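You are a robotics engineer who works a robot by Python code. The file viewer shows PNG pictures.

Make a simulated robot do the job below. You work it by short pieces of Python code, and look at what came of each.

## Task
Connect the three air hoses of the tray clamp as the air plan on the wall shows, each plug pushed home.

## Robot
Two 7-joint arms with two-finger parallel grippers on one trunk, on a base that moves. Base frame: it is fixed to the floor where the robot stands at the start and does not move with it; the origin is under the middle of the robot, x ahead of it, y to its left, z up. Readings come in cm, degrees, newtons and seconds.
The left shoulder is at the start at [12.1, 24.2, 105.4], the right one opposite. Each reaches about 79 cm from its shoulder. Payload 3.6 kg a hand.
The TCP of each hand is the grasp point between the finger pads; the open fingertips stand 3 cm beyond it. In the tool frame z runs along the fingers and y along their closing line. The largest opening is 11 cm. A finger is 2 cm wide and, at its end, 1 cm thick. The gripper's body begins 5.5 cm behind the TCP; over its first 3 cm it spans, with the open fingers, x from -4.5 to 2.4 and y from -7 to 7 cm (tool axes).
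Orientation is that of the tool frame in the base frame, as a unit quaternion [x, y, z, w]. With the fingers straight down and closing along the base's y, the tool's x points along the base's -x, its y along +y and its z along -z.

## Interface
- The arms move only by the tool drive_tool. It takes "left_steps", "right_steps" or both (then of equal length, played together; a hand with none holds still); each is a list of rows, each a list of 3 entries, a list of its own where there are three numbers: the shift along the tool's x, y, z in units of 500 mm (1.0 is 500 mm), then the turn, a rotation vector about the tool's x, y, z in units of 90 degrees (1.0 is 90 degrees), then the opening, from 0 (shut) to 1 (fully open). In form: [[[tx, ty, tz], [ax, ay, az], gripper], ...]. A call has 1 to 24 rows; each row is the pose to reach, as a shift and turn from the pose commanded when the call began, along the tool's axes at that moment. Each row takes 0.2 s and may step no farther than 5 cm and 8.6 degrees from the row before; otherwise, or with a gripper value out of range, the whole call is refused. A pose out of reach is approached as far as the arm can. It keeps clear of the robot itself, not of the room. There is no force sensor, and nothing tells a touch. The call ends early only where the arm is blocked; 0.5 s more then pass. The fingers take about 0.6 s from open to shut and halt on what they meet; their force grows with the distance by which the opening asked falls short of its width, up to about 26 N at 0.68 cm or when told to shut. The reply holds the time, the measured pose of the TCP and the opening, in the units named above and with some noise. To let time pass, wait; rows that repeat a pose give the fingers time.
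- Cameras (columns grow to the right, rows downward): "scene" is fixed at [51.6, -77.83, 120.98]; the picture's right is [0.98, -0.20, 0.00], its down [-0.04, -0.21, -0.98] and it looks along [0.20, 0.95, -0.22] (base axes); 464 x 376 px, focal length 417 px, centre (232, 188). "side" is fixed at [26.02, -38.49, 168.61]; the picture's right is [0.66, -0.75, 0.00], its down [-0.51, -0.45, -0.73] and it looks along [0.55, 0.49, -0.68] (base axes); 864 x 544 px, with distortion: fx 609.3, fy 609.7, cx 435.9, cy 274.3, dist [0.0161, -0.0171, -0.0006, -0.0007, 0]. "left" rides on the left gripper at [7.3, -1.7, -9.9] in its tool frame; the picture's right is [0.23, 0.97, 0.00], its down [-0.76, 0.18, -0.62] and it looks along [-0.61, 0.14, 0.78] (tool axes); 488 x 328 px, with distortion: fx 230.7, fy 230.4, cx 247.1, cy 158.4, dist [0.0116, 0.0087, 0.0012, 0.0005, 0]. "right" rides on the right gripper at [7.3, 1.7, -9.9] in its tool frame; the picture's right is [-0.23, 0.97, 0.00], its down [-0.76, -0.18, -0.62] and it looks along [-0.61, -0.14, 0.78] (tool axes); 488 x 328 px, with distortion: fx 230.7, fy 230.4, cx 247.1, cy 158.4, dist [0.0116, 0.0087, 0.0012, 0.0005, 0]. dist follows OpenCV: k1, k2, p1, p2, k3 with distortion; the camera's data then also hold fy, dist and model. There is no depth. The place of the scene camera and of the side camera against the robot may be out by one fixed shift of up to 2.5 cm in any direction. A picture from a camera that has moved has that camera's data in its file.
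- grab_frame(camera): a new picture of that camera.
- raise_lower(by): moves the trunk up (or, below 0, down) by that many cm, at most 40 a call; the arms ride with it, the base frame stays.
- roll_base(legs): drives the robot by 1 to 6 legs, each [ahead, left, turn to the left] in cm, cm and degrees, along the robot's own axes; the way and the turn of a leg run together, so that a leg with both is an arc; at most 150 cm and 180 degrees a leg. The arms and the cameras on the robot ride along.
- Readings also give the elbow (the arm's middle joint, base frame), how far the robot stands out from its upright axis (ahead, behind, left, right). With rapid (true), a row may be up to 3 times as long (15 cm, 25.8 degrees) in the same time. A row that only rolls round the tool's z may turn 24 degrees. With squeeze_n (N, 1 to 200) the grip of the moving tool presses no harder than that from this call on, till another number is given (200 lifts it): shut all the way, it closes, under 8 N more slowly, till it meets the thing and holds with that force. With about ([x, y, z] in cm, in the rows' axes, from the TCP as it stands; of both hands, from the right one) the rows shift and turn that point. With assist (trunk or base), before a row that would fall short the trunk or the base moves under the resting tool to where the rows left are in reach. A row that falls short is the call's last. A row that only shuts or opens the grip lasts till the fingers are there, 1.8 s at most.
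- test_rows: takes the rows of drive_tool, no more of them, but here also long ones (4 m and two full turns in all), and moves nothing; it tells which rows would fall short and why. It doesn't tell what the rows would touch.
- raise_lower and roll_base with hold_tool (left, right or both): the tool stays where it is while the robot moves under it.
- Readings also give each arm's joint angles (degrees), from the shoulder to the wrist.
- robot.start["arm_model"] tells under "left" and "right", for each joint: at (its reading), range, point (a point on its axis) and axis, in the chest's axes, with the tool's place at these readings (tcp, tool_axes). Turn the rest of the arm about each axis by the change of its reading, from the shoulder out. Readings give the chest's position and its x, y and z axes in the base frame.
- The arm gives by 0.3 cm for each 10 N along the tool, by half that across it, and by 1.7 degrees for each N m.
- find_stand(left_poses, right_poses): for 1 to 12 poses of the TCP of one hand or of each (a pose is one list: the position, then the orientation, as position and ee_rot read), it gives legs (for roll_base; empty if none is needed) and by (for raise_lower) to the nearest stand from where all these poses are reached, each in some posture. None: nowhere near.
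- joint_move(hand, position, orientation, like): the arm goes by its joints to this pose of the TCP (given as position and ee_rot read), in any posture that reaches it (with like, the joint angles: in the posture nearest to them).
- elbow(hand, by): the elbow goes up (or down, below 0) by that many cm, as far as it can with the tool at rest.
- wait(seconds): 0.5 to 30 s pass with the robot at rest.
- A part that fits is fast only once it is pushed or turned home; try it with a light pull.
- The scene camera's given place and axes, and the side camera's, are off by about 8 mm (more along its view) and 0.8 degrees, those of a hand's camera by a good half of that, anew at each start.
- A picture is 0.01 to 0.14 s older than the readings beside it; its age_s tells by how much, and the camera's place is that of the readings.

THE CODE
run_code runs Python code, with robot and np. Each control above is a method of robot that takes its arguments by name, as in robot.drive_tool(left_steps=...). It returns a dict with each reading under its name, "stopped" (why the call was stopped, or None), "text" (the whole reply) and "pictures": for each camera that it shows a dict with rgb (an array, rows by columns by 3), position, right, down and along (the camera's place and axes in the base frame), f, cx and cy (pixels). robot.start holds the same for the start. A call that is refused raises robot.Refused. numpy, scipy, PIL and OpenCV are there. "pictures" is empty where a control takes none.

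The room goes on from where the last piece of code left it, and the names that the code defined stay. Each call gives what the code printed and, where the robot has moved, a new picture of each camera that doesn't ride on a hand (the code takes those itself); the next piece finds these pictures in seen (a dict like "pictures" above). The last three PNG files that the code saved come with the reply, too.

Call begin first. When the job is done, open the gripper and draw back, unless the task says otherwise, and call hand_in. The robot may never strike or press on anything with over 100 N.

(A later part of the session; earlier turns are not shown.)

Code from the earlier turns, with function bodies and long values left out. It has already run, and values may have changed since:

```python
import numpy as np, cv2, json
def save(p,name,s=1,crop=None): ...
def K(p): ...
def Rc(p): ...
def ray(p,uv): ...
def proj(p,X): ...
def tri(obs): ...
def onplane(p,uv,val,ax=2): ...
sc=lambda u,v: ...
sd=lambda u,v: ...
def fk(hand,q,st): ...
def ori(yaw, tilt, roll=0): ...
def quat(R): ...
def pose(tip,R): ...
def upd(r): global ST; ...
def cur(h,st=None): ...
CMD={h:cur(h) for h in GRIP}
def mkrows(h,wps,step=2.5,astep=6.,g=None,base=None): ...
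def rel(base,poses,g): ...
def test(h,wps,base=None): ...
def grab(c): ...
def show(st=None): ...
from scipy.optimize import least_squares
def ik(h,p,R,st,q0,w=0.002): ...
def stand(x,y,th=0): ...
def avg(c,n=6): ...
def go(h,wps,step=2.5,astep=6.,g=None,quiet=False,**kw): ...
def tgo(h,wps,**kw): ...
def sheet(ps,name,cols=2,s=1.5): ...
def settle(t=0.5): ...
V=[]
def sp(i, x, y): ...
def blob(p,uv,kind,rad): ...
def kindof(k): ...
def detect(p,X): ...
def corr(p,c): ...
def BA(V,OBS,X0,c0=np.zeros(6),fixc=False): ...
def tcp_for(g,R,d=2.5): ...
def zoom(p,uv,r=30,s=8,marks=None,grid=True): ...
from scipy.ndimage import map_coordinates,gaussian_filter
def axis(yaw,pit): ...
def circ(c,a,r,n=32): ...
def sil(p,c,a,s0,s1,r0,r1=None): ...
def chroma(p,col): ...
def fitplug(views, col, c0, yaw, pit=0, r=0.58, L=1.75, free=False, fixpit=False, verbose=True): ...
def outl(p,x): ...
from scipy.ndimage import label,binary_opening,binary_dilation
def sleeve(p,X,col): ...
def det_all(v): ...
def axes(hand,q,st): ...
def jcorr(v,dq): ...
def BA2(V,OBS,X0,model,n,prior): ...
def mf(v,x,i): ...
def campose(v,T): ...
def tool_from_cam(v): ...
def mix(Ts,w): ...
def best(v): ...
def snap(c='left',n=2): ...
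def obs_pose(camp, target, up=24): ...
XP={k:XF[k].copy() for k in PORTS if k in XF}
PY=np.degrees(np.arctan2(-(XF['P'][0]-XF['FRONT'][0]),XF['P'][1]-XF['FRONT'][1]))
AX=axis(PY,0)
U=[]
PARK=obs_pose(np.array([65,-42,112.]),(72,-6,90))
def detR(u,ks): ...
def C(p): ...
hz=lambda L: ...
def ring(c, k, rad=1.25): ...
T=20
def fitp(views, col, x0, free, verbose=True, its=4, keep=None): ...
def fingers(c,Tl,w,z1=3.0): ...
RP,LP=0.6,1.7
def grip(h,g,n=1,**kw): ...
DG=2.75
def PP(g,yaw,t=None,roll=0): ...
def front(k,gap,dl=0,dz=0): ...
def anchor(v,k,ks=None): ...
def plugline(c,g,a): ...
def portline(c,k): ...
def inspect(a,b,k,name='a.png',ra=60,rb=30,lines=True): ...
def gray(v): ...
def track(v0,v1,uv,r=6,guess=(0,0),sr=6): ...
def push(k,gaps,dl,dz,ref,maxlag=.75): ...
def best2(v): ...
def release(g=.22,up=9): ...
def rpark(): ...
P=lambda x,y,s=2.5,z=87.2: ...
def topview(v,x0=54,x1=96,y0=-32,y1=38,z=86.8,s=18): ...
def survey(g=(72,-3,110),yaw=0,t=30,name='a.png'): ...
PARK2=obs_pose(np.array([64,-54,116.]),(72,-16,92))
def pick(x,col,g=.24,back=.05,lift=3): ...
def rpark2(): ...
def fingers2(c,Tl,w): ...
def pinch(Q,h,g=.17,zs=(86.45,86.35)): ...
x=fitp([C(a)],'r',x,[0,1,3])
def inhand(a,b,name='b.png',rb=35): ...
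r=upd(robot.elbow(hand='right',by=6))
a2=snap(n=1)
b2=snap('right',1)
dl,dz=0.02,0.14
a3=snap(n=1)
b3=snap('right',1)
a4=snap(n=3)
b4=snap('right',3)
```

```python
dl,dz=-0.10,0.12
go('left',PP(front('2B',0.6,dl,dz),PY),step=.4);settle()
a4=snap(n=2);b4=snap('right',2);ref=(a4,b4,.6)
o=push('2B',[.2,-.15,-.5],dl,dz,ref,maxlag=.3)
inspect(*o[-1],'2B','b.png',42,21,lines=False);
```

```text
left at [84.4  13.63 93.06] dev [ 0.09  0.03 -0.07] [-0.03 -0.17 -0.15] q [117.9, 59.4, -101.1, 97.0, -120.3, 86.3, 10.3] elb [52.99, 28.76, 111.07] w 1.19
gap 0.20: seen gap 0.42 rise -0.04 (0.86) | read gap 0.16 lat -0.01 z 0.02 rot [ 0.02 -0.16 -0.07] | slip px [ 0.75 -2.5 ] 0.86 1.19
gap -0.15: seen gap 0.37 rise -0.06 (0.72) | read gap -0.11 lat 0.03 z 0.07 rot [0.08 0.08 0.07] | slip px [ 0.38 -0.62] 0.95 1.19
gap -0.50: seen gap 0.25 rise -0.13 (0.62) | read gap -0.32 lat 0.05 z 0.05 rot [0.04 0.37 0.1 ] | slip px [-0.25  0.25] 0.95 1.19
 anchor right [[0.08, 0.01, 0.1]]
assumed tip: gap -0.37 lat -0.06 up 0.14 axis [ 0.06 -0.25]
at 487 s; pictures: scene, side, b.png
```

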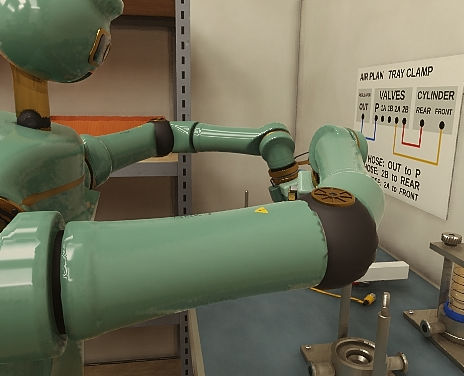

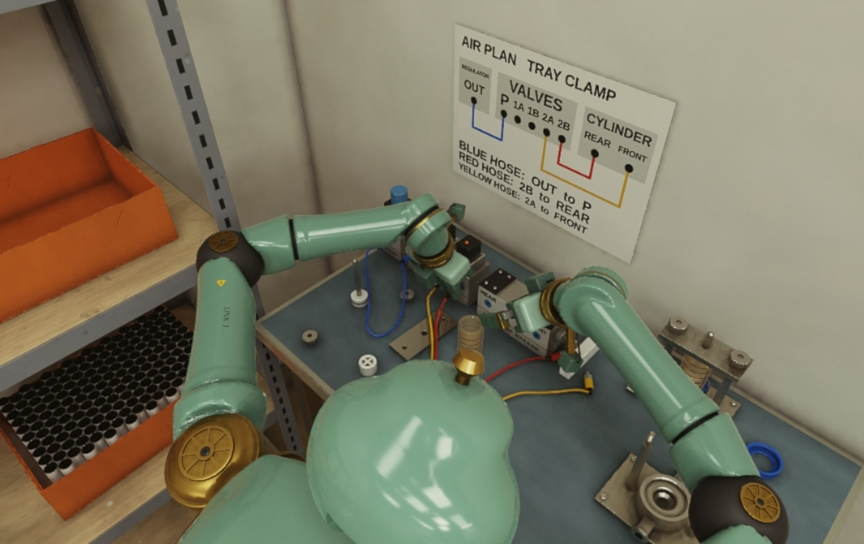

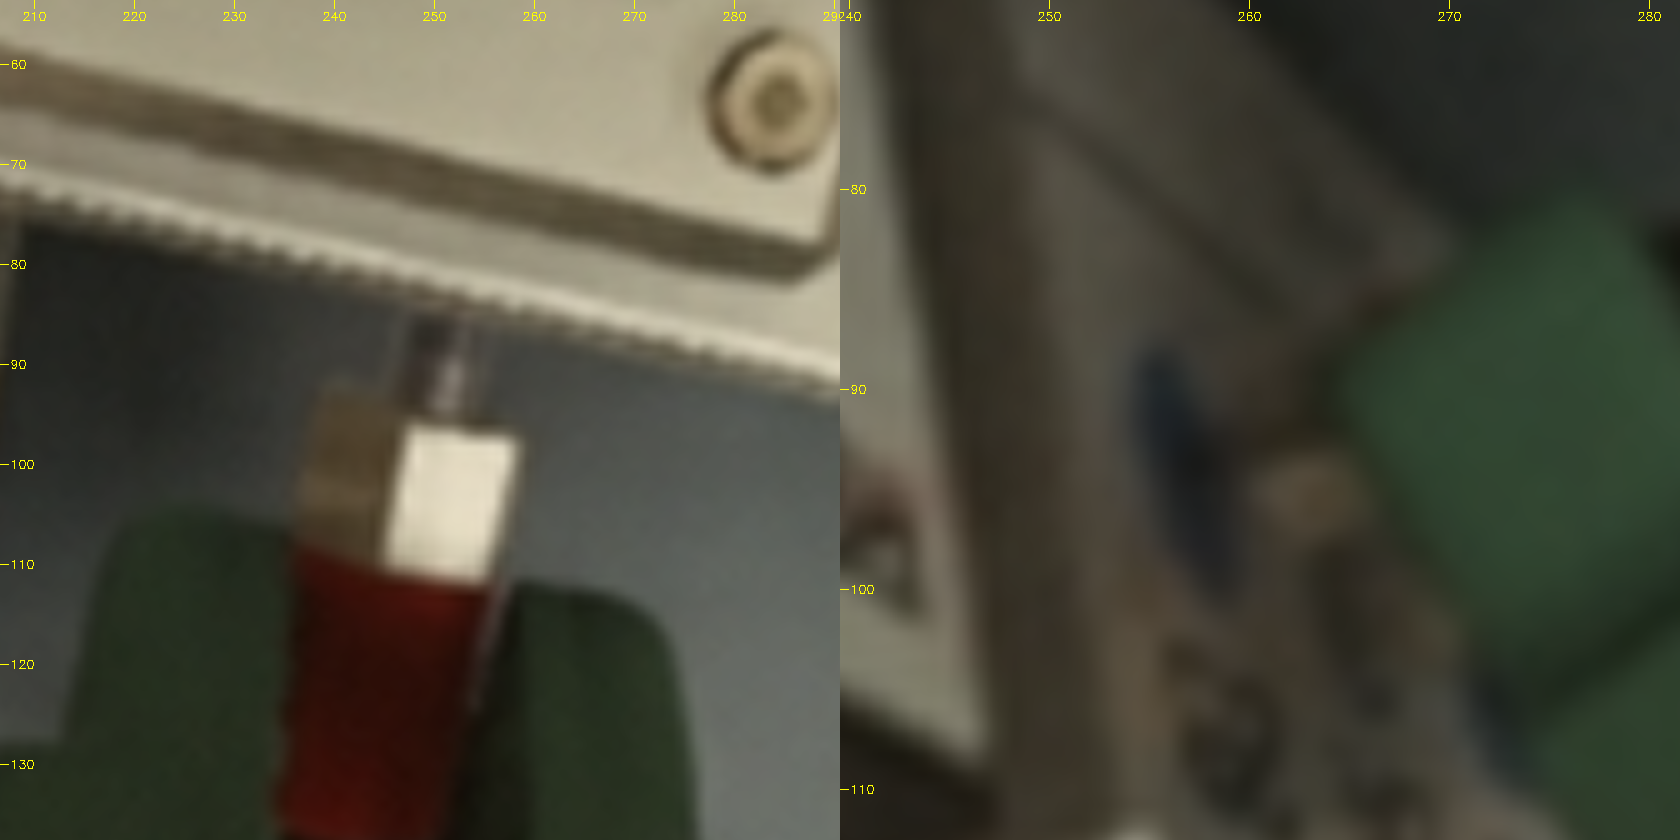

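```python
ref=(o[-1][0],o[-1][1],-.32)
o=push('2B',[-.8,-1.05,-1.25,-1.45],dl,dz,ref,maxlag=.72)
inspect(*o[-1],'2B','b.png',42,21,lines=False);
```

```text
gap -0.80: seen gap -0.45 rise -0.01 (0.99) | read gap -0.51 lat -0.04 z 0.08 rot [ 0.04  0.62 -0.02] | slip px [-0.25  0.25] 0.97 1.19
gap -1.05: seen gap -0.61 rise -0.06 (0.99) | read gap -0.58 lat -0.02 z 0.04 rot [0.09 0.87 0.24] | slip px [-0.38  1.75] 0.88 1.19
gap -1.25: seen gap -0.93 rise -0.05 (0.96) | read gap -0.96 lat 0.06 z 0.06 rot [0.18 0.54 0.28] | slip px [ 1.12 -3.38] 0.83 1.19
gap -1.45: seen gap -0.98 rise -0.03 (0.95) | read gap -1.07 lat 0.08 z 0.14 rot [0.18 0.95 0.22] | slip px [ 1.12 -3.5 ] 0.82 1.19
assumed tip: gap -1.02 lat 0.00 up 0.20 axis [ 0.22 -0.96]
at 492 s; pictures: scene, side, b.png
```

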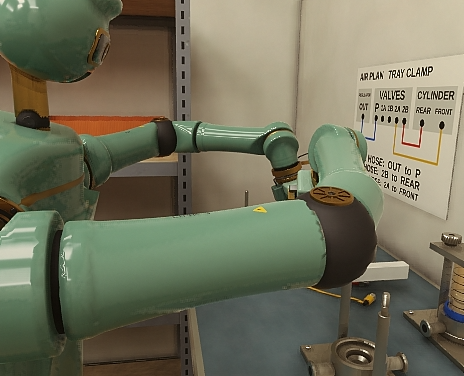

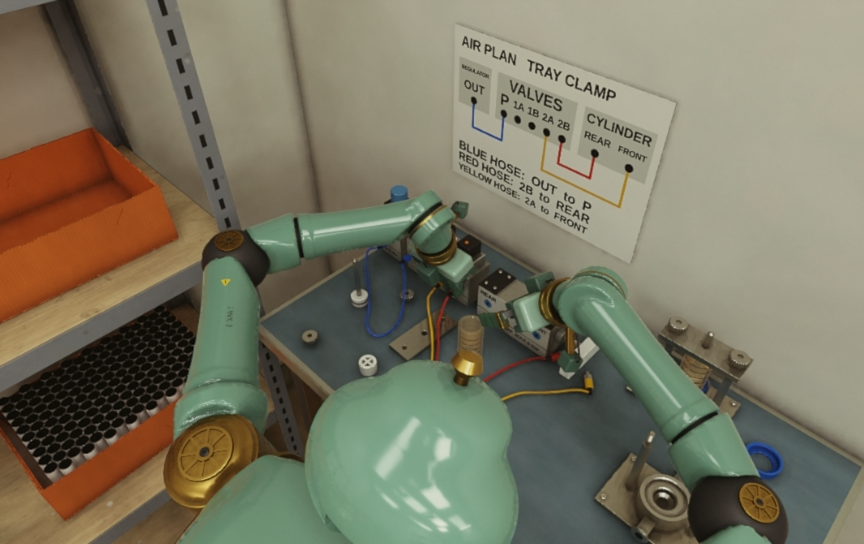

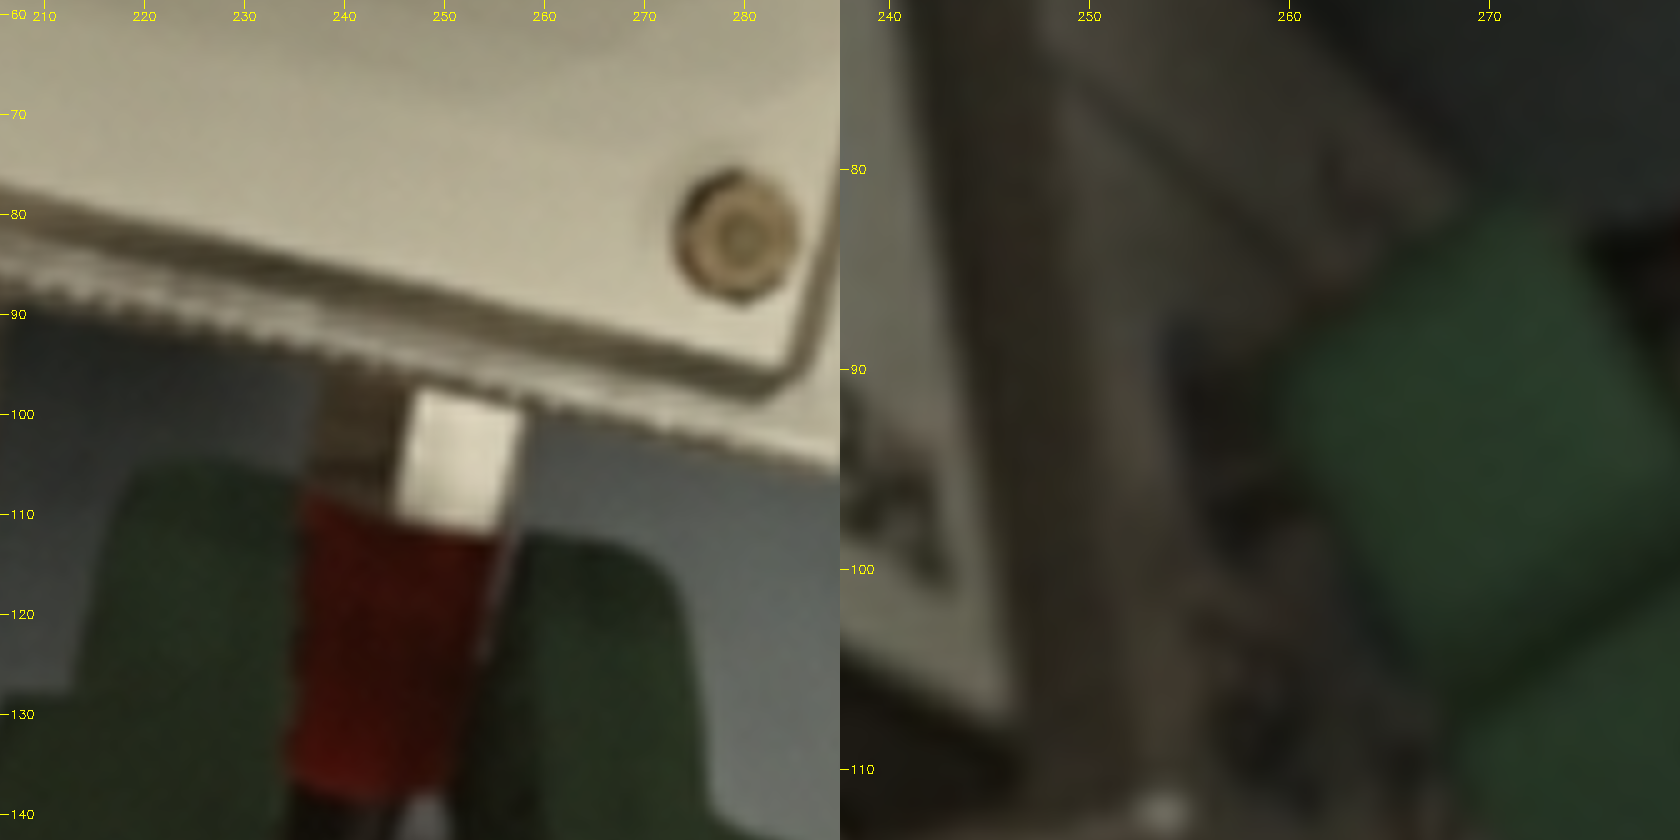

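```python
ref=(o[-1][0],o[-1][1],-.98)
o=push('2B',[-1.5,-.95,-.7,-.95],dl,dz,ref,maxlag=.8)
a_=o[2][0];g_=-.7-(best2(a_)[0]-a_['cmd'][0])@AX;print('under pull',g_)
assert g_<-.8
release(g=.18);settle()
a=snap();b=snap('right')
sheet([zoom(a,proj(C(a),XP['2B']-AX),70,6),zoom(b,proj(C(b),XP['2B']-AX),30,14)[::-1,::-1]],'b.png',2,1)
def rpark2(): tgo('right',[obs_pose(np.array([70,-24,108.]),(85,5,90.5)),PARK,PARK2])
rpark2()
a=survey((77,-5,108),0,30)
```

```text
gap -1.50: seen gap -0.98 rise 0.00 (0.99) | read gap -1.08 lat 0.08 z 0.15 rot [0.19 1.01 0.22] | slip px [0. 0.] 1.0 1.19
gap -0.95: seen gap -0.83 rise 0.06 (0.99) | read gap -0.97 lat 0.02 z 0.08 rot [0.2  0.37 0.08] | slip px [-0.12  0.12] 0.99 1.19
gap -0.70: seen gap -0.77 rise 0.10 (0.99) | read gap -0.99 lat 0.06 z 0.05 rot [ 0.17 -0.14  0.03] | slip px [-0.12  0.25] 0.99 1.19
gap -0.95: seen gap -0.83 rise 0.06 (0.98) | read gap -0.99 lat 0.06 z 0.05 rot [ 0.19 -0.16  0.08] | slip px [-0.12  0.25] 0.99 1.19
under pull -0.9910428891473063
2.0
left at [ 82.9   13.6  102.23] dev [ 0.04 -0.08  0.1 ] [ 0.15 -0.17  0.11] q [128.7, 59.2, -99.2, 96.3, -119.0, 100.1, 2.9] elb [52.01, 28.7, 114.39] w 2.0
right at [ 67.93 -42.9  111.74] dev [-0.12  0.08 -0.2 ] [ 0.17 -0.21  0.11] q [123.1, 66.4, -71.9, 114.7, 157.9, -102.9, 12.0] elb [49.48, -72.39, 113.4] w 10.99
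left at [ 75.71  -4.81 110.45] dev [0.08 0.19 0.07] [ 0.11 -0.02  0.03] q [138.1, 41.5, -91.5, 114.5, -122.6, 108.6, 38.0] elb [56.13, 21.66, 121.42] w 10.98
at 507 s; pictures: scene, side, b.png, a.png
```

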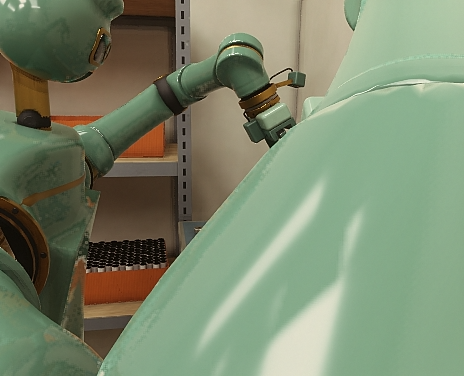

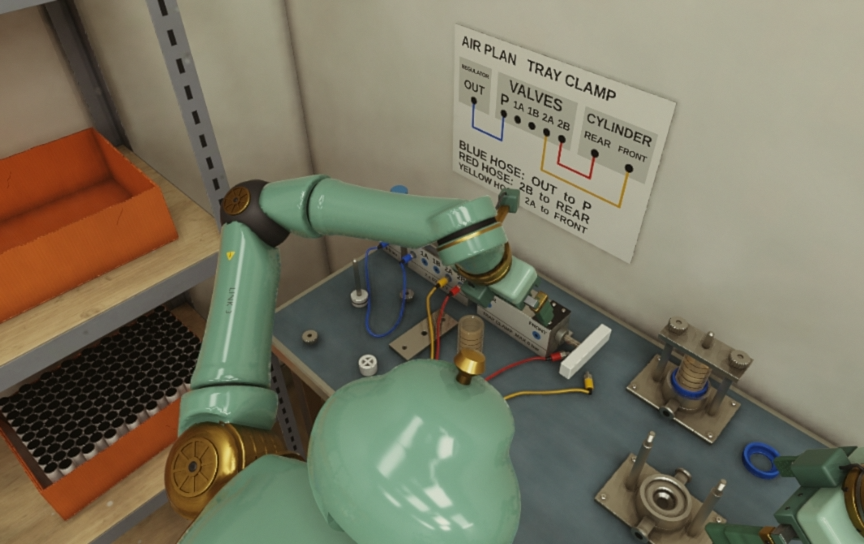

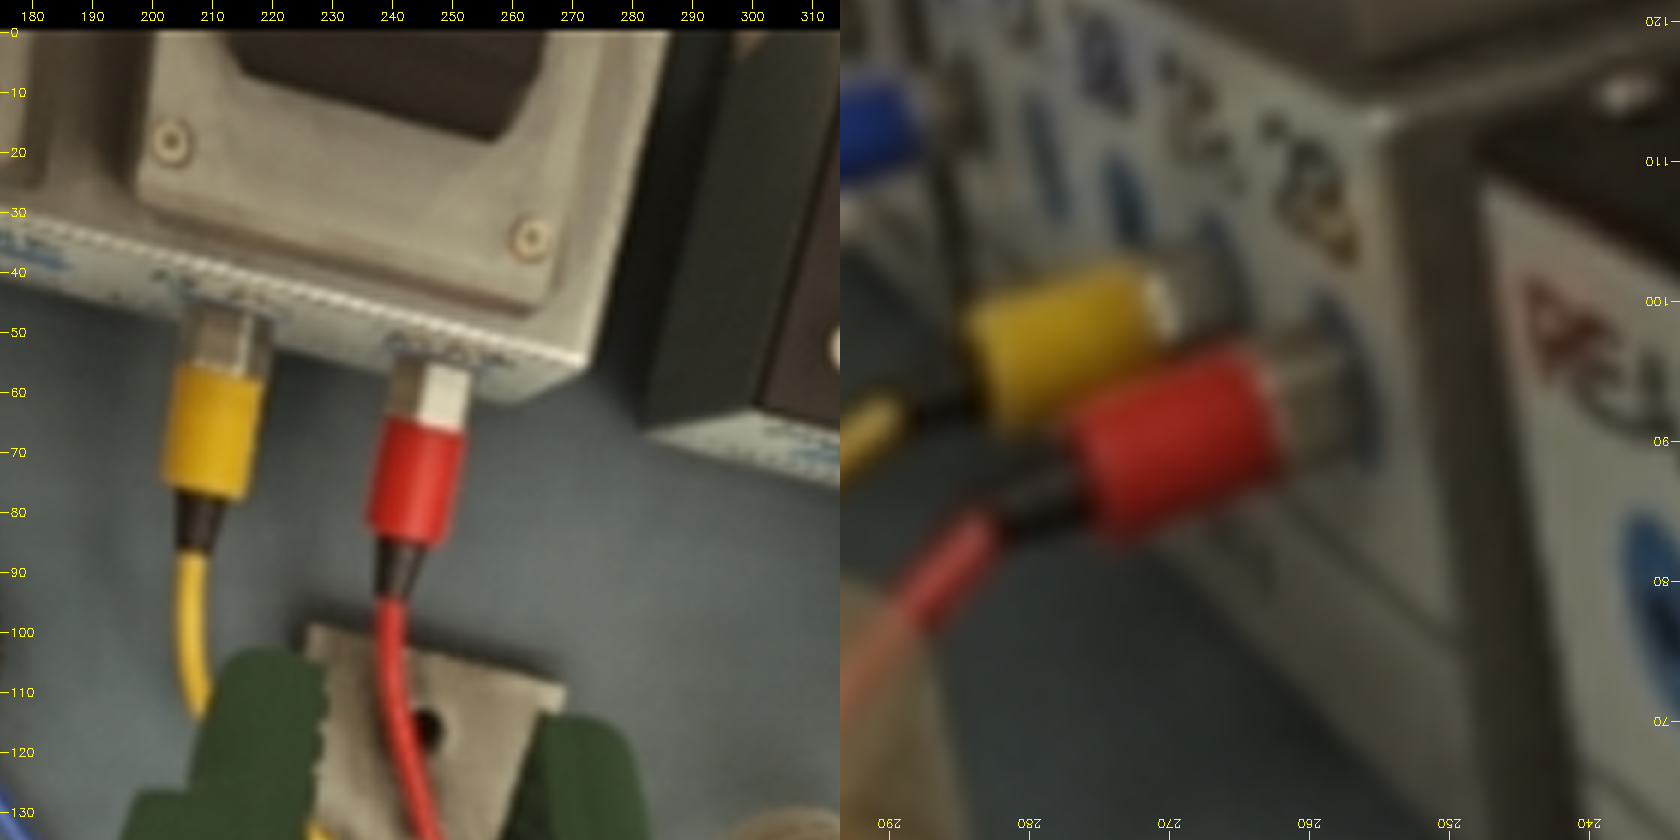

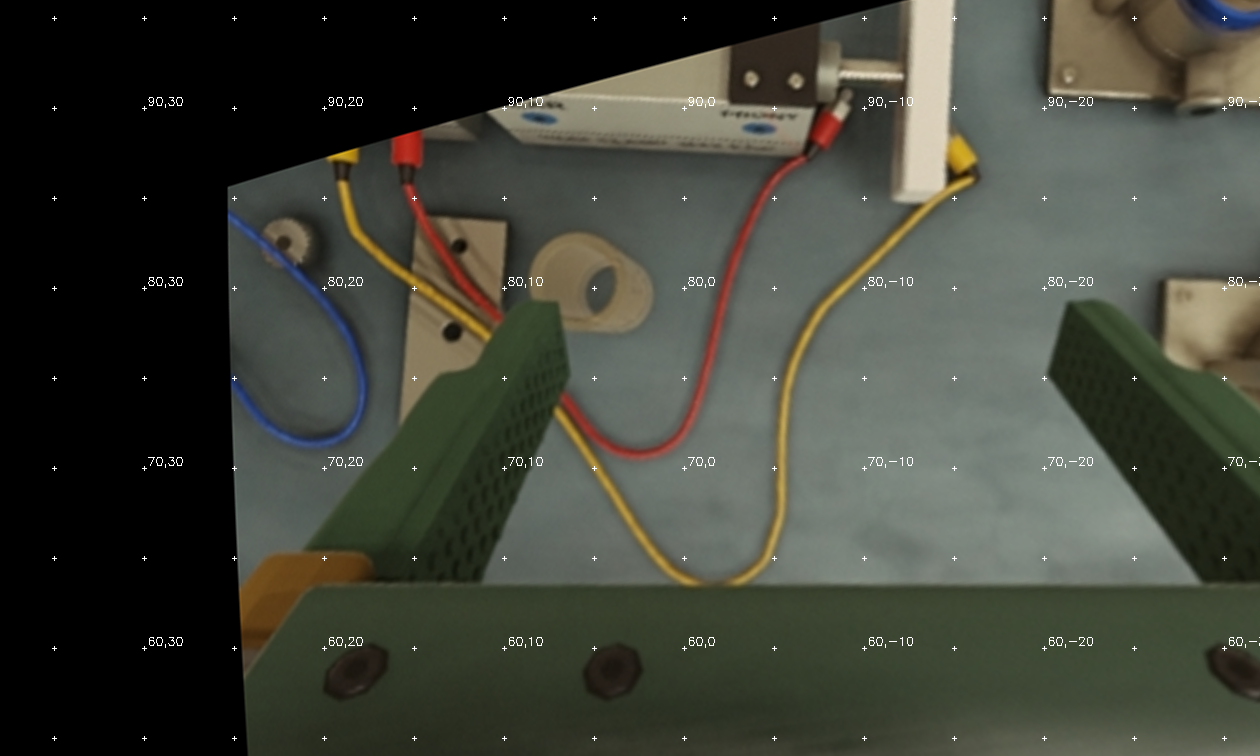

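```python
def tubelines(c,cx,cy,r=1.75,z0=86.3,z1=94.0):
    Z=np.array([0,0,1.]);return [proj(c,np.vstack([circ(np.array([cx,cy,z]),Z,r),circ(np.array([cx,cy,z]),Z,r)[:1]])) for z in (z0,z1)]
Q=np.array([80.0,-2.3,86.45])
tgo('left',[PP(Q+[-1,-1,13],-40,5),PP(Q+[0,0,5],-45,0)],g=.2);settle();a=snap(n=1)
vs=[V[9],V[6],U[2],U[4],a3,b4]
sheet([zoom(v,proj(C(v),[79.8,4,91]),70,4,tubelines(C(v),79.8,4.0)) for v in vs],'b.png',3,1)
sheet([zoom(a,(245,115),100,4,fingers2(C(a),PP(Q,-45,0),2.2))],'a.png',1,1)
```

```text
left at [80.01 -2.18 94.07] dev [ 0.01  0.12 -0.13] [-0.15 -0.06 -0.13] q [121.8, 36.3, -104.0, 93.0, -108.9, 103.0, -23.0] elb [60.95, 19.57, 114.75] w 2.2
at 510 s; pictures: scene, side, b.png, a.png
```

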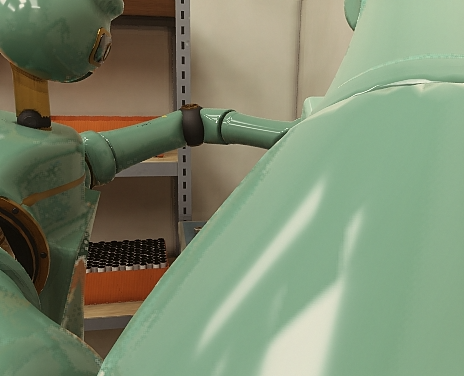

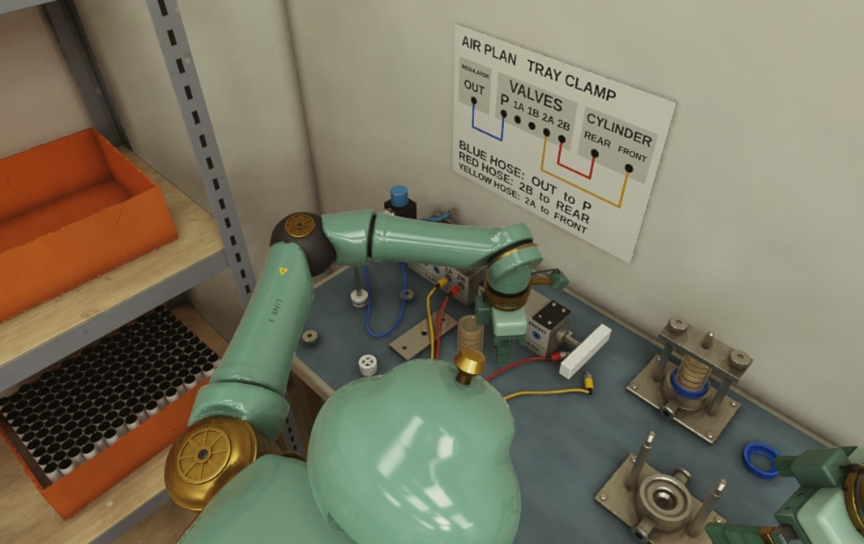

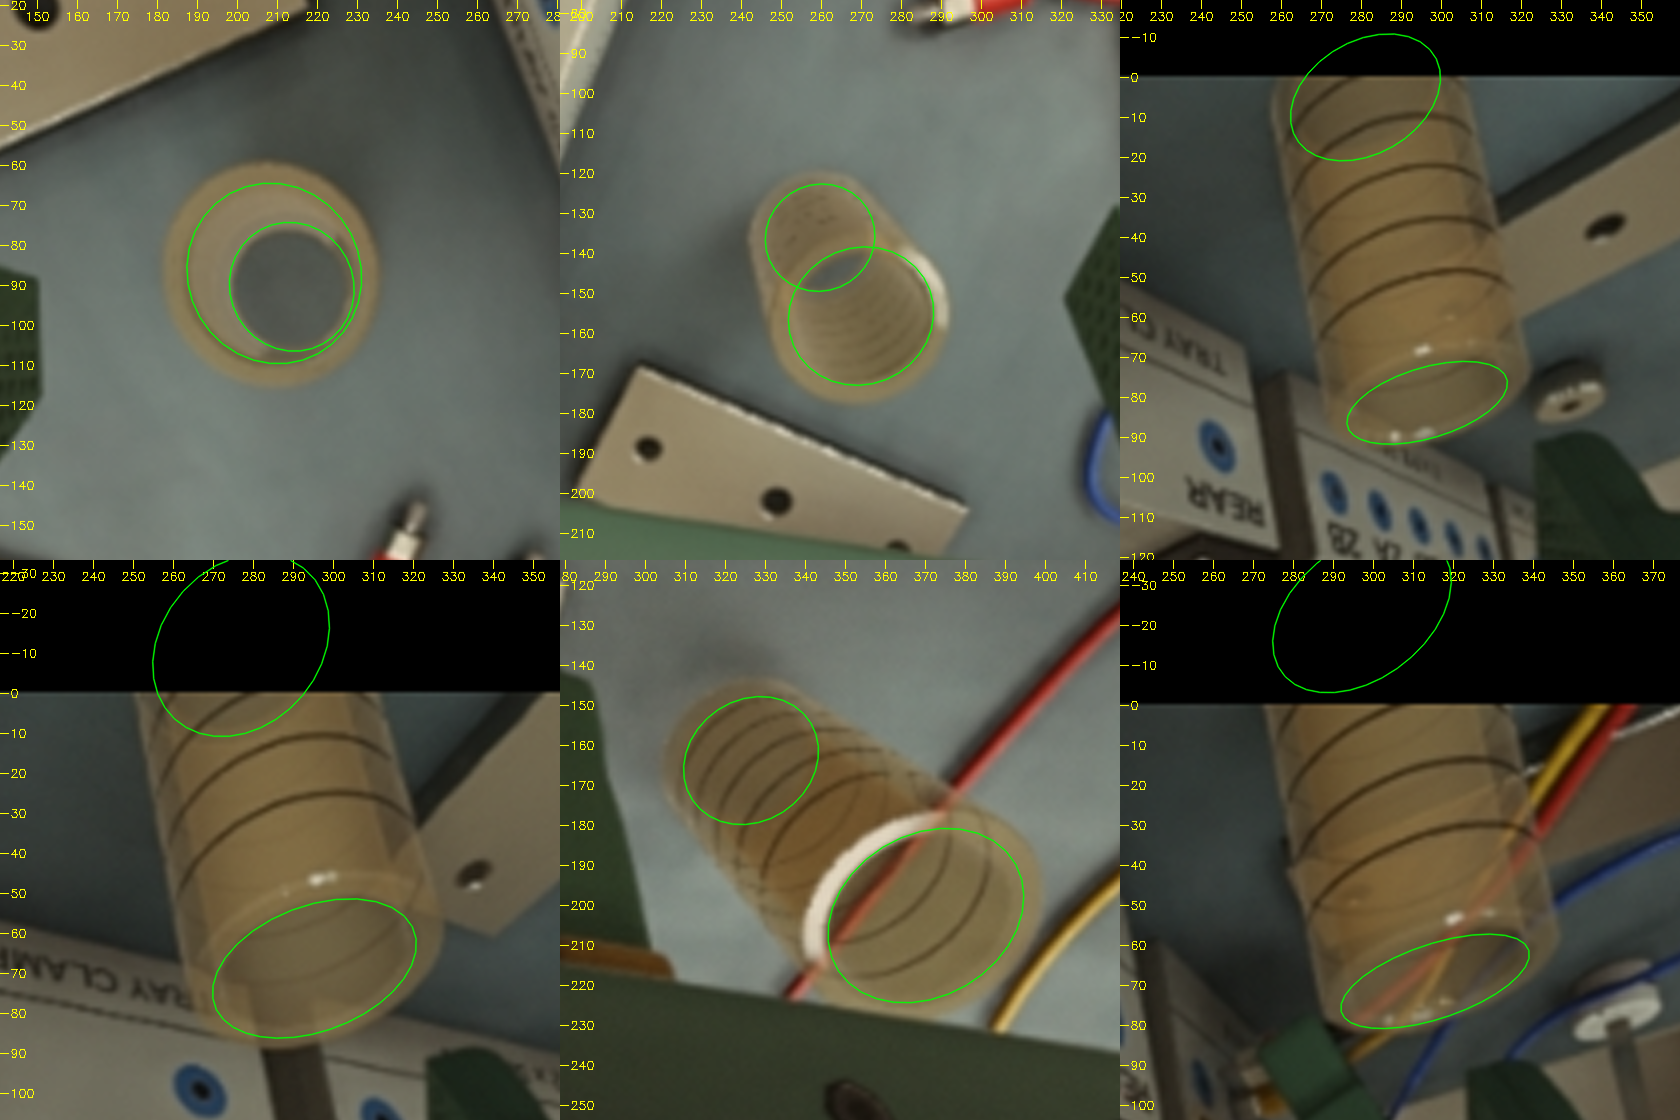

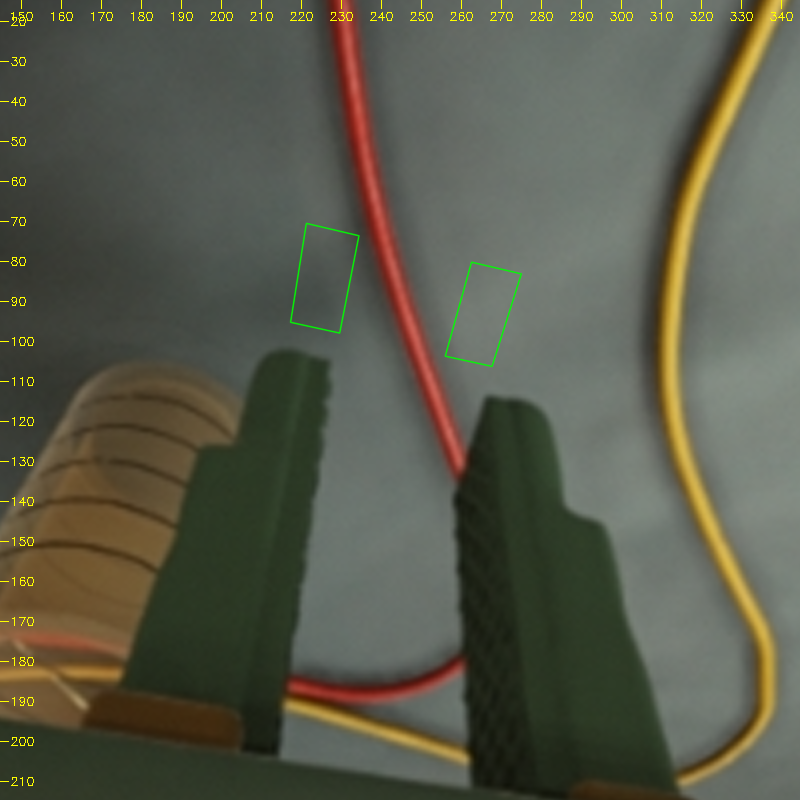

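```python
Q=pinch(Q,-42,g=.2)
tgo('left',[PP(Q+[-1,-.5,2.5],-35,0),PP([73,-2,90],-20,0),PP([66,0,90],-15,0),PP([61.8,2,89.5],-20,0),PP([61.8,2,87.4],-20,0)],step=.6,astep=3)
a0=snap(n=1);grip('left',.13)
go('left',PP([61.8,2,94],-20,0),step=1.2)
a=survey((72,-3,106),0,28);sheet([a0],'b.png',1,1.5)
```

```text
left at [80.   -2.24 89.08] dev [ 0.    0.06 -0.12] [ 0.04  0.11 -0.05] q [115.9, 36.3, -104.5, 93.5, -111.4, 98.0, -16.7] elb [61.36, 19.69, 111.97] w 2.2
pinch 86.45 0.39
left at [61.97  2.02 90.25] dev [0.17 0.02 0.1 ] [ 0.11 -0.02  0.19] q [119.9, 60.9, -102.3, 138.4, -116.8, 102.8, 24.4] elb [51.84, 29.32, 111.23] w 0.39
left at [61.91  1.87 96.85] dev [ 0.11 -0.13  0.1 ] [ 0.11 -0.02  0.19] q [128.2, 60.4, -96.3, 135.8, -108.7, 111.7, 18.5] elb [51.52, 28.97, 114.11] w 1.47
left at [ 70.66  -3.09 108.45] dev [-0.05 -0.09  0.02] [-0.06 -0.13  0.22] q [137.1, 47.9, -89.1, 126.0, -121.9, 111.7, 41.8] elb [54.33, 24.62, 120.11] w 10.98
at 529 s; pictures: scene, side, a.png, b.png
```

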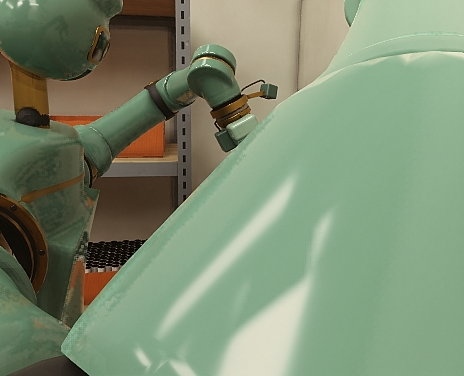

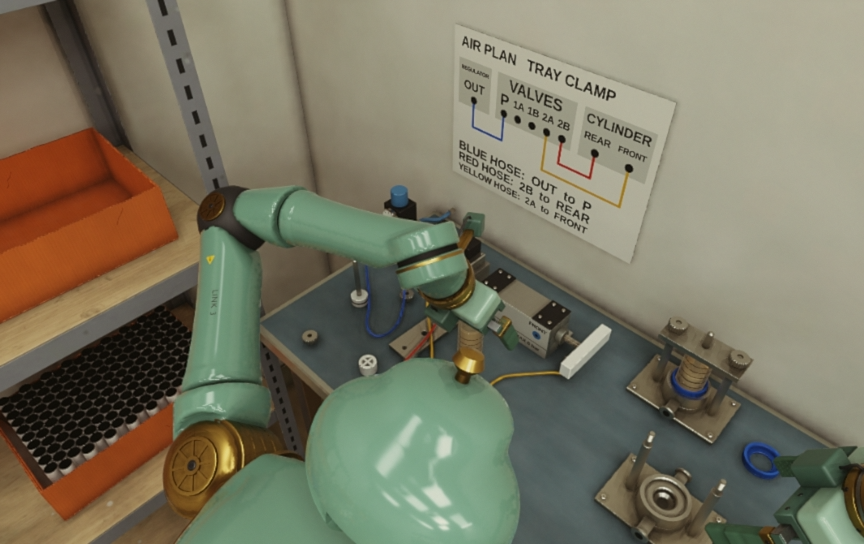

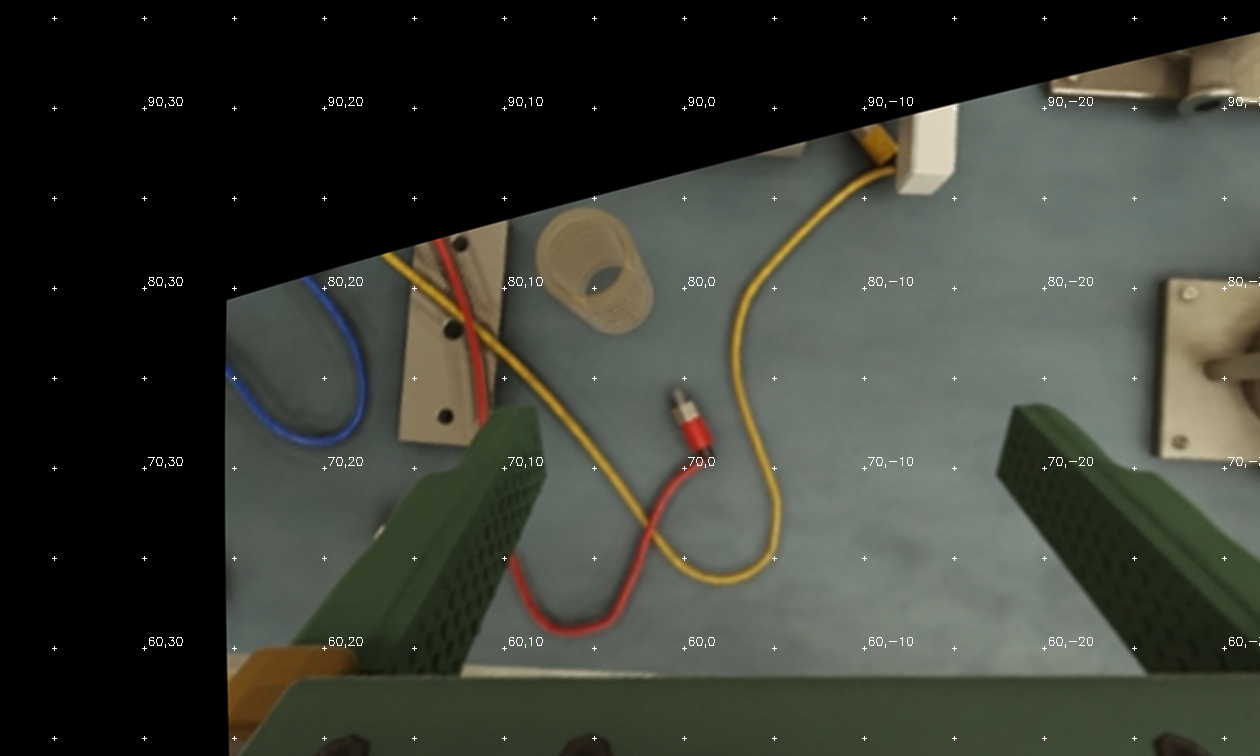

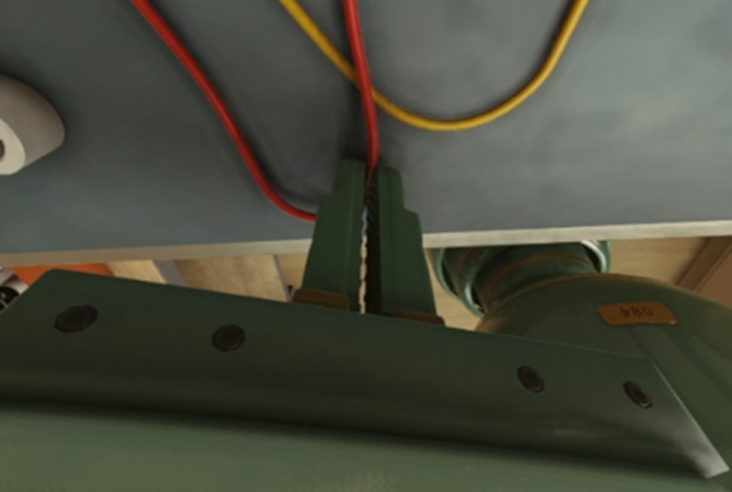

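```python
x=fitp([C(a)],'r',[72,-.7,86.9,25,0,RP,LP],[0,1,3])
G=x[:3].copy();yaw=x[3]
tgo('left',[PP(G+[0,0,10],yaw),PP(G+[0,0,3.5],yaw)],g=.22);settle()
a=snap(n=1);x=fitp([C(a)],'r',x,[0,1,3])
sheet([zoom(a,(245,115),100,4,outl(C(a),x)+fingers2(C(a),PP(x[:3],x[3]),2.4))],'b.png',1,1)
```

```text
plug [71.92 -0.7  86.9  24.79  0.    0.6   1.7 ] rms 0.22
left at [71.15 -1.14 93.16] dev [ 0.08 -0.04  0.18] [ 0.21  0.   -0.01] q [120.6, 46.6, -100.9, 129.0, -135.5, 108.7, 71.6] elb [57.79, 24.04, 113.34] w 2.4
code28:15: RuntimeWarning: invalid value encountered in divide
  w=np.clip(g-0.5*g[i],0,None);e.append(q+n*(w*s).sum()/w.sum())
Traceback (most recent call last):
  File "code81", line 5, in <module>
    a=snap(n=1);x=fitp([C(a)],'r',x,[0,1,3])
                  ~~~~^^^^^^^^^^^^^^^^^^^^^^
  File "code28", line 23, in fitp
    s=least_squares(f,x[free],loss='soft_l1',f_scale=.4,x_scale=np.array([.1,.1,.1,1,1,.1,.1])[free]);x[free]=s.x
ValueError: Residuals are not finite in the initial point.
at 533 s; pictures: scene, side
```

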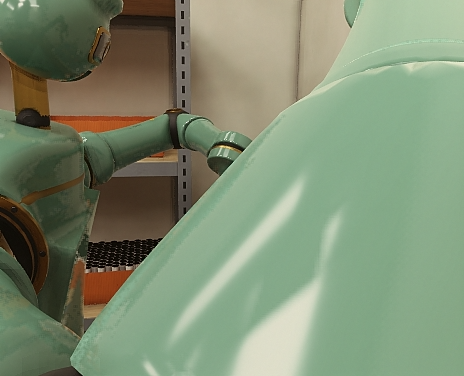

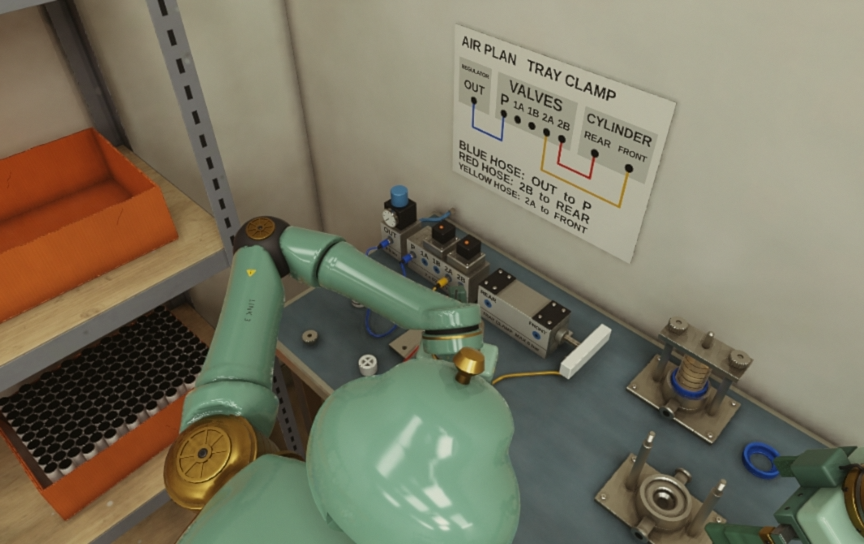

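```python
def fitp(views,col,x0,free,verbose=True,its=4):
    x=np.array(x0,float);free=list(free)
    for it in range(its):
        E=[]
        for p in views:
            ch=chroma(p,col);P,_=sil(p,x[:3],axis(x[3],x[4]),-x[6]/2,x[6]/2,x[5]);cen=P[:-1].mean(0)
            d=np.r_[0,np.cumsum(np.linalg.norm(np.diff(P,axis=0),axis=1))];t=np.arange(0,d[-1],1.0)
            Q=np.c_[np.interp(t,d,P[:,0]),np.interp(t,d,P[:,1])];Tn=np.roll(Q,-1,0)-np.roll(Q,1,0);N=np.c_[Tn[:,1],-Tn[:,0]];N/=np.linalg.norm(N,axis=1)[:,None]
            N*=np.sign(((Q-cen)*N).sum(1))[:,None];s=np.arange(-5,5.01,.25) if it<its-2 else np.arange(-2.5,2.51,.25);e=[]
            for q,n in zip(Q,N):
                pr=map_coordinates(ch,[q[1]+s*n[1],q[0]+s*n[0]],order=1,mode='nearest');g=-np.gradient(gaussian_filter(pr,2));i=np.argmax(g)
                if 0<i<len(s)-1 and pr.max()-pr.min()>25 and g[i]>1:
                    w=np.clip(g-0.5*g[i],0,None);e.append(q+n*(w*s).sum()/w.sum())
            E.append(np.array(e))
        def f(z):
            y=x.copy();y[free]=z;rr=[]
            for p,e in zip(views,E):
                if len(e)==0: continue
                _,eq=sil(p,y[:3],axis(y[3],y[4]),-y[6]/2,y[6]/2,y[5]);rr.append((e@eq[:,:2].T+eq[:,2]).max(1))
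            return np.concatenate(rr)
        s=least_squares(f,x[free],loss='soft_l1',f_scale=.4,x_scale=np.array([.1,.1,.1,1,1,.1,.1])[free]);x[free]=s.x
    if verbose: print('plug',x,'rms',np.sqrt(np.mean(s.fun**2)).round(2),'n',len(s.fun))
    return x
a1=snap(n=1);x=fitp([C(a1)],'r',x,[0,1,3],its=7)
sheet([zoom(v,(245,115),100,4,outl(C(v),x)+fingers2(C(v),PP(x[:3],x[3]),2.4)) for v in (a,a1)],'b.png',2,1)
```

```text
Traceback (most recent call last):
  File "code82", line 25, in <module>
    a1=snap(n=1);x=fitp([C(a1)],'r',x,[0,1,3],its=7)
                   ~~~~^^^^^^^^^^^^^^^^^^^^^^^^^^^^^
  File "code82", line 22, in fitp
    s=least_squares(f,x[free],loss='soft_l1',f_scale=.4,x_scale=np.array([.1,.1,.1,1,1,.1,.1])[free]);x[free]=s.x
  File "code82", line 21, in f
    return np.concatenate(rr)
           ~~~~~~~~~~~~~~^^^^
ValueError: need at least one array to concatenate
at 533 s; pictures: none, as the robot has not moved
```

```python
sheet([a,a1],'a.png',2,1.8)
```

```text
at 533 s; pictures: a.png
```

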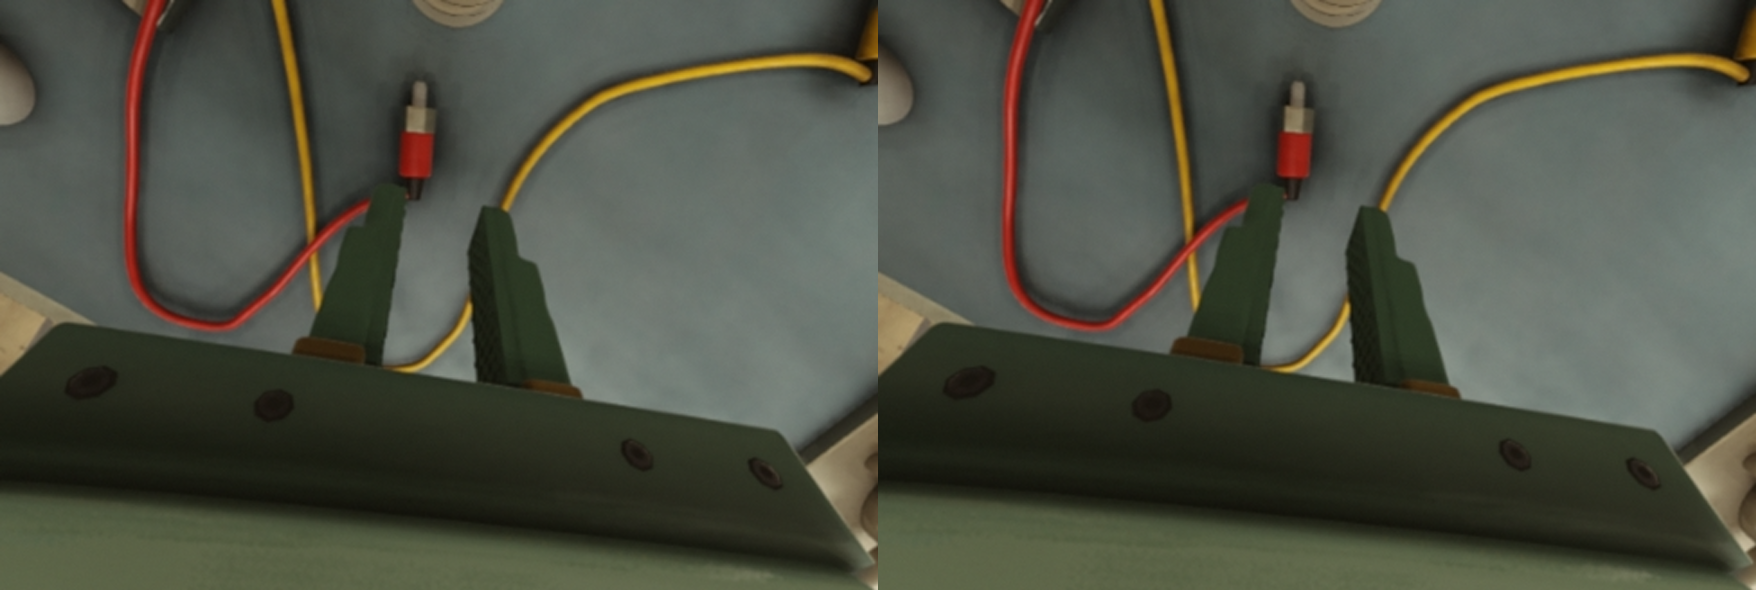

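```python
def find(v,col,x):
    c=C(v);ch=chroma(v,col);z=(x[:3]-c['position'])@c['along'];s=c['f']/z
    m=ch>(45 if col!='y' else 60);k=int(.75*s)|1;m=binary_opening(m,cv2.getStructuringElement(cv2.MORPH_ELLIPSE,(k,k)));l,n=label(m);uv=proj(c,x[:3])
    cs=[np.argwhere(l==j).mean(0)[::-1] for j in range(1,n+1)];u=min(cs,key=lambda q:np.linalg.norm(q-uv))
    x=np.array(x,float);x[:3]=onplane(c,u,86.9);return fitp([c],col,x,[0,1,3],its=7)
x=find(a1,'r',x)
tgo('left',[PP(x[:3]+[0,0,3.0],x[3])]);settle()
a=snap(n=1);x=find(a,'r',x)
sheet([zoom(a,(245,115),100,4,outl(C(a),x)+fingers2(C(a),PP(x[:3],x[3]),2.4))],'b.png',1,1)
```

```text
plug [73.22  1.11 86.9  32.66  0.    0.6   1.7 ] rms 0.31 n 83
left at [72.44  0.64 92.49] dev [0.01 0.04 0.01] [-0.02  0.07  0.13] q [119.8, 47.4, -101.7, 125.6, -136.6, 110.3, 74.6] elb [57.46, 24.41, 113.2] w 2.4
plug [73.17  1.17 86.9  31.48  0.    0.6   1.7 ] rms 0.61 n 80
at 534 s; pictures: scene, side, b.png
```

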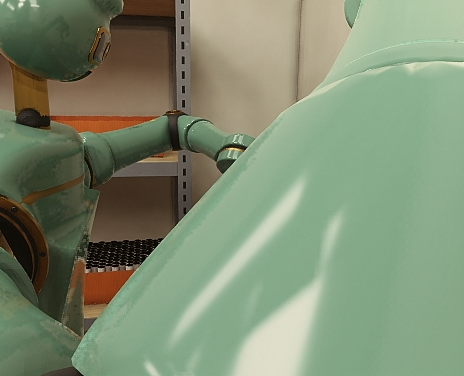

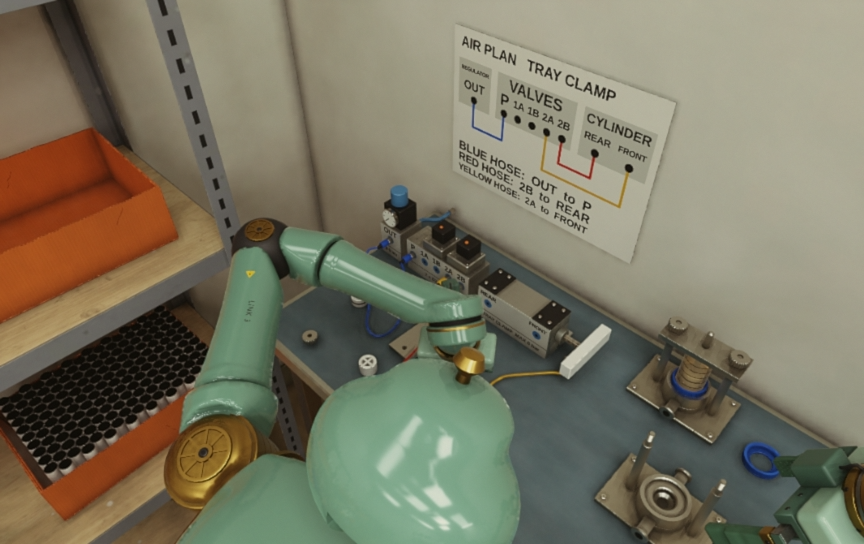

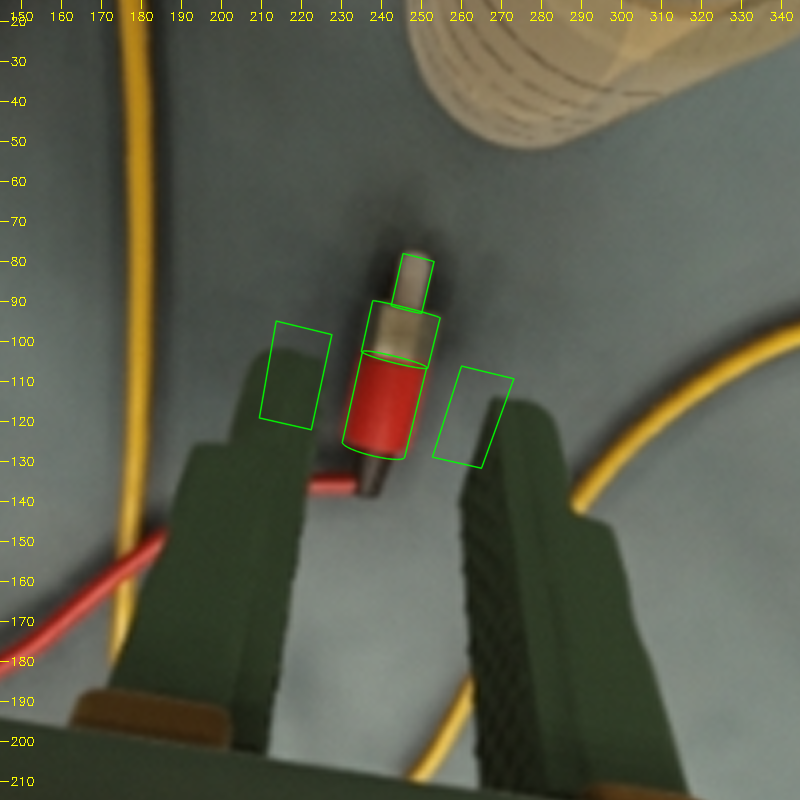

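```python
G,yaw,ah=pick(x,'r',g=.22,back=.05)
dl,dz=-0.05,0.14
tgo('left',[PP([71,5,93.5],25),PP([72,12,96],10),PP([80,16.5,97],0),PP([83.5,13,97],PY)],step=.9,astep=4)
a2=snap(n=1)
tgo('left',[PP(front('REAR',2.0,dl,dz)+[0,0,5.5],PY)],step=.6);settle();a3=snap(n=2)
anchor(a3,'REAR')
sheet([a2,a3],'b.png',2,1.8)
```

```text
plug [73.23  1.17 86.9  30.54  0.    0.6   1.7 ] rms 0.69 n 87
left at [72.44  0.61 89.43] dev [ 0.13 -0.02 -0.05] [-0.06 -0.07 -0.05] q [115.8, 47.8, -103.3, 126.4, -140.1, 106.6, 75.7] elb [57.74, 24.41, 111.2] w 2.4
width 1.14
left at [72.42  0.52 92.4 ] dev [ 0.11 -0.11 -0.08] [-0.06 -0.07 -0.05] q [119.5, 47.9, -101.3, 126.2, -136.8, 109.5, 72.9] elb [57.38, 24.27, 112.77] w 1.14
width 1.14
left at [82.71 13.01 99.54] dev [ 0.15 -0.04 -0.04] [0.05 0.08 0.09] q [124.4, 60.0, -98.4, 98.8, -120.1, 96.7, 6.5] elb [52.0, 28.7, 113.59] w 1.14
left at [82.62  7.23 98.61] dev [ 0.03  0.09 -0.04] [-0.04  0.08 -0.04] q [122.2, 53.9, -97.0, 102.1, -122.1, 96.6, 16.1] elb [54.62, 26.6, 113.52] w 1.14
 anchor left [[0.06, 0.06, 0.0]]
at 549 s; pictures: scene, side, a.png, b.png
```

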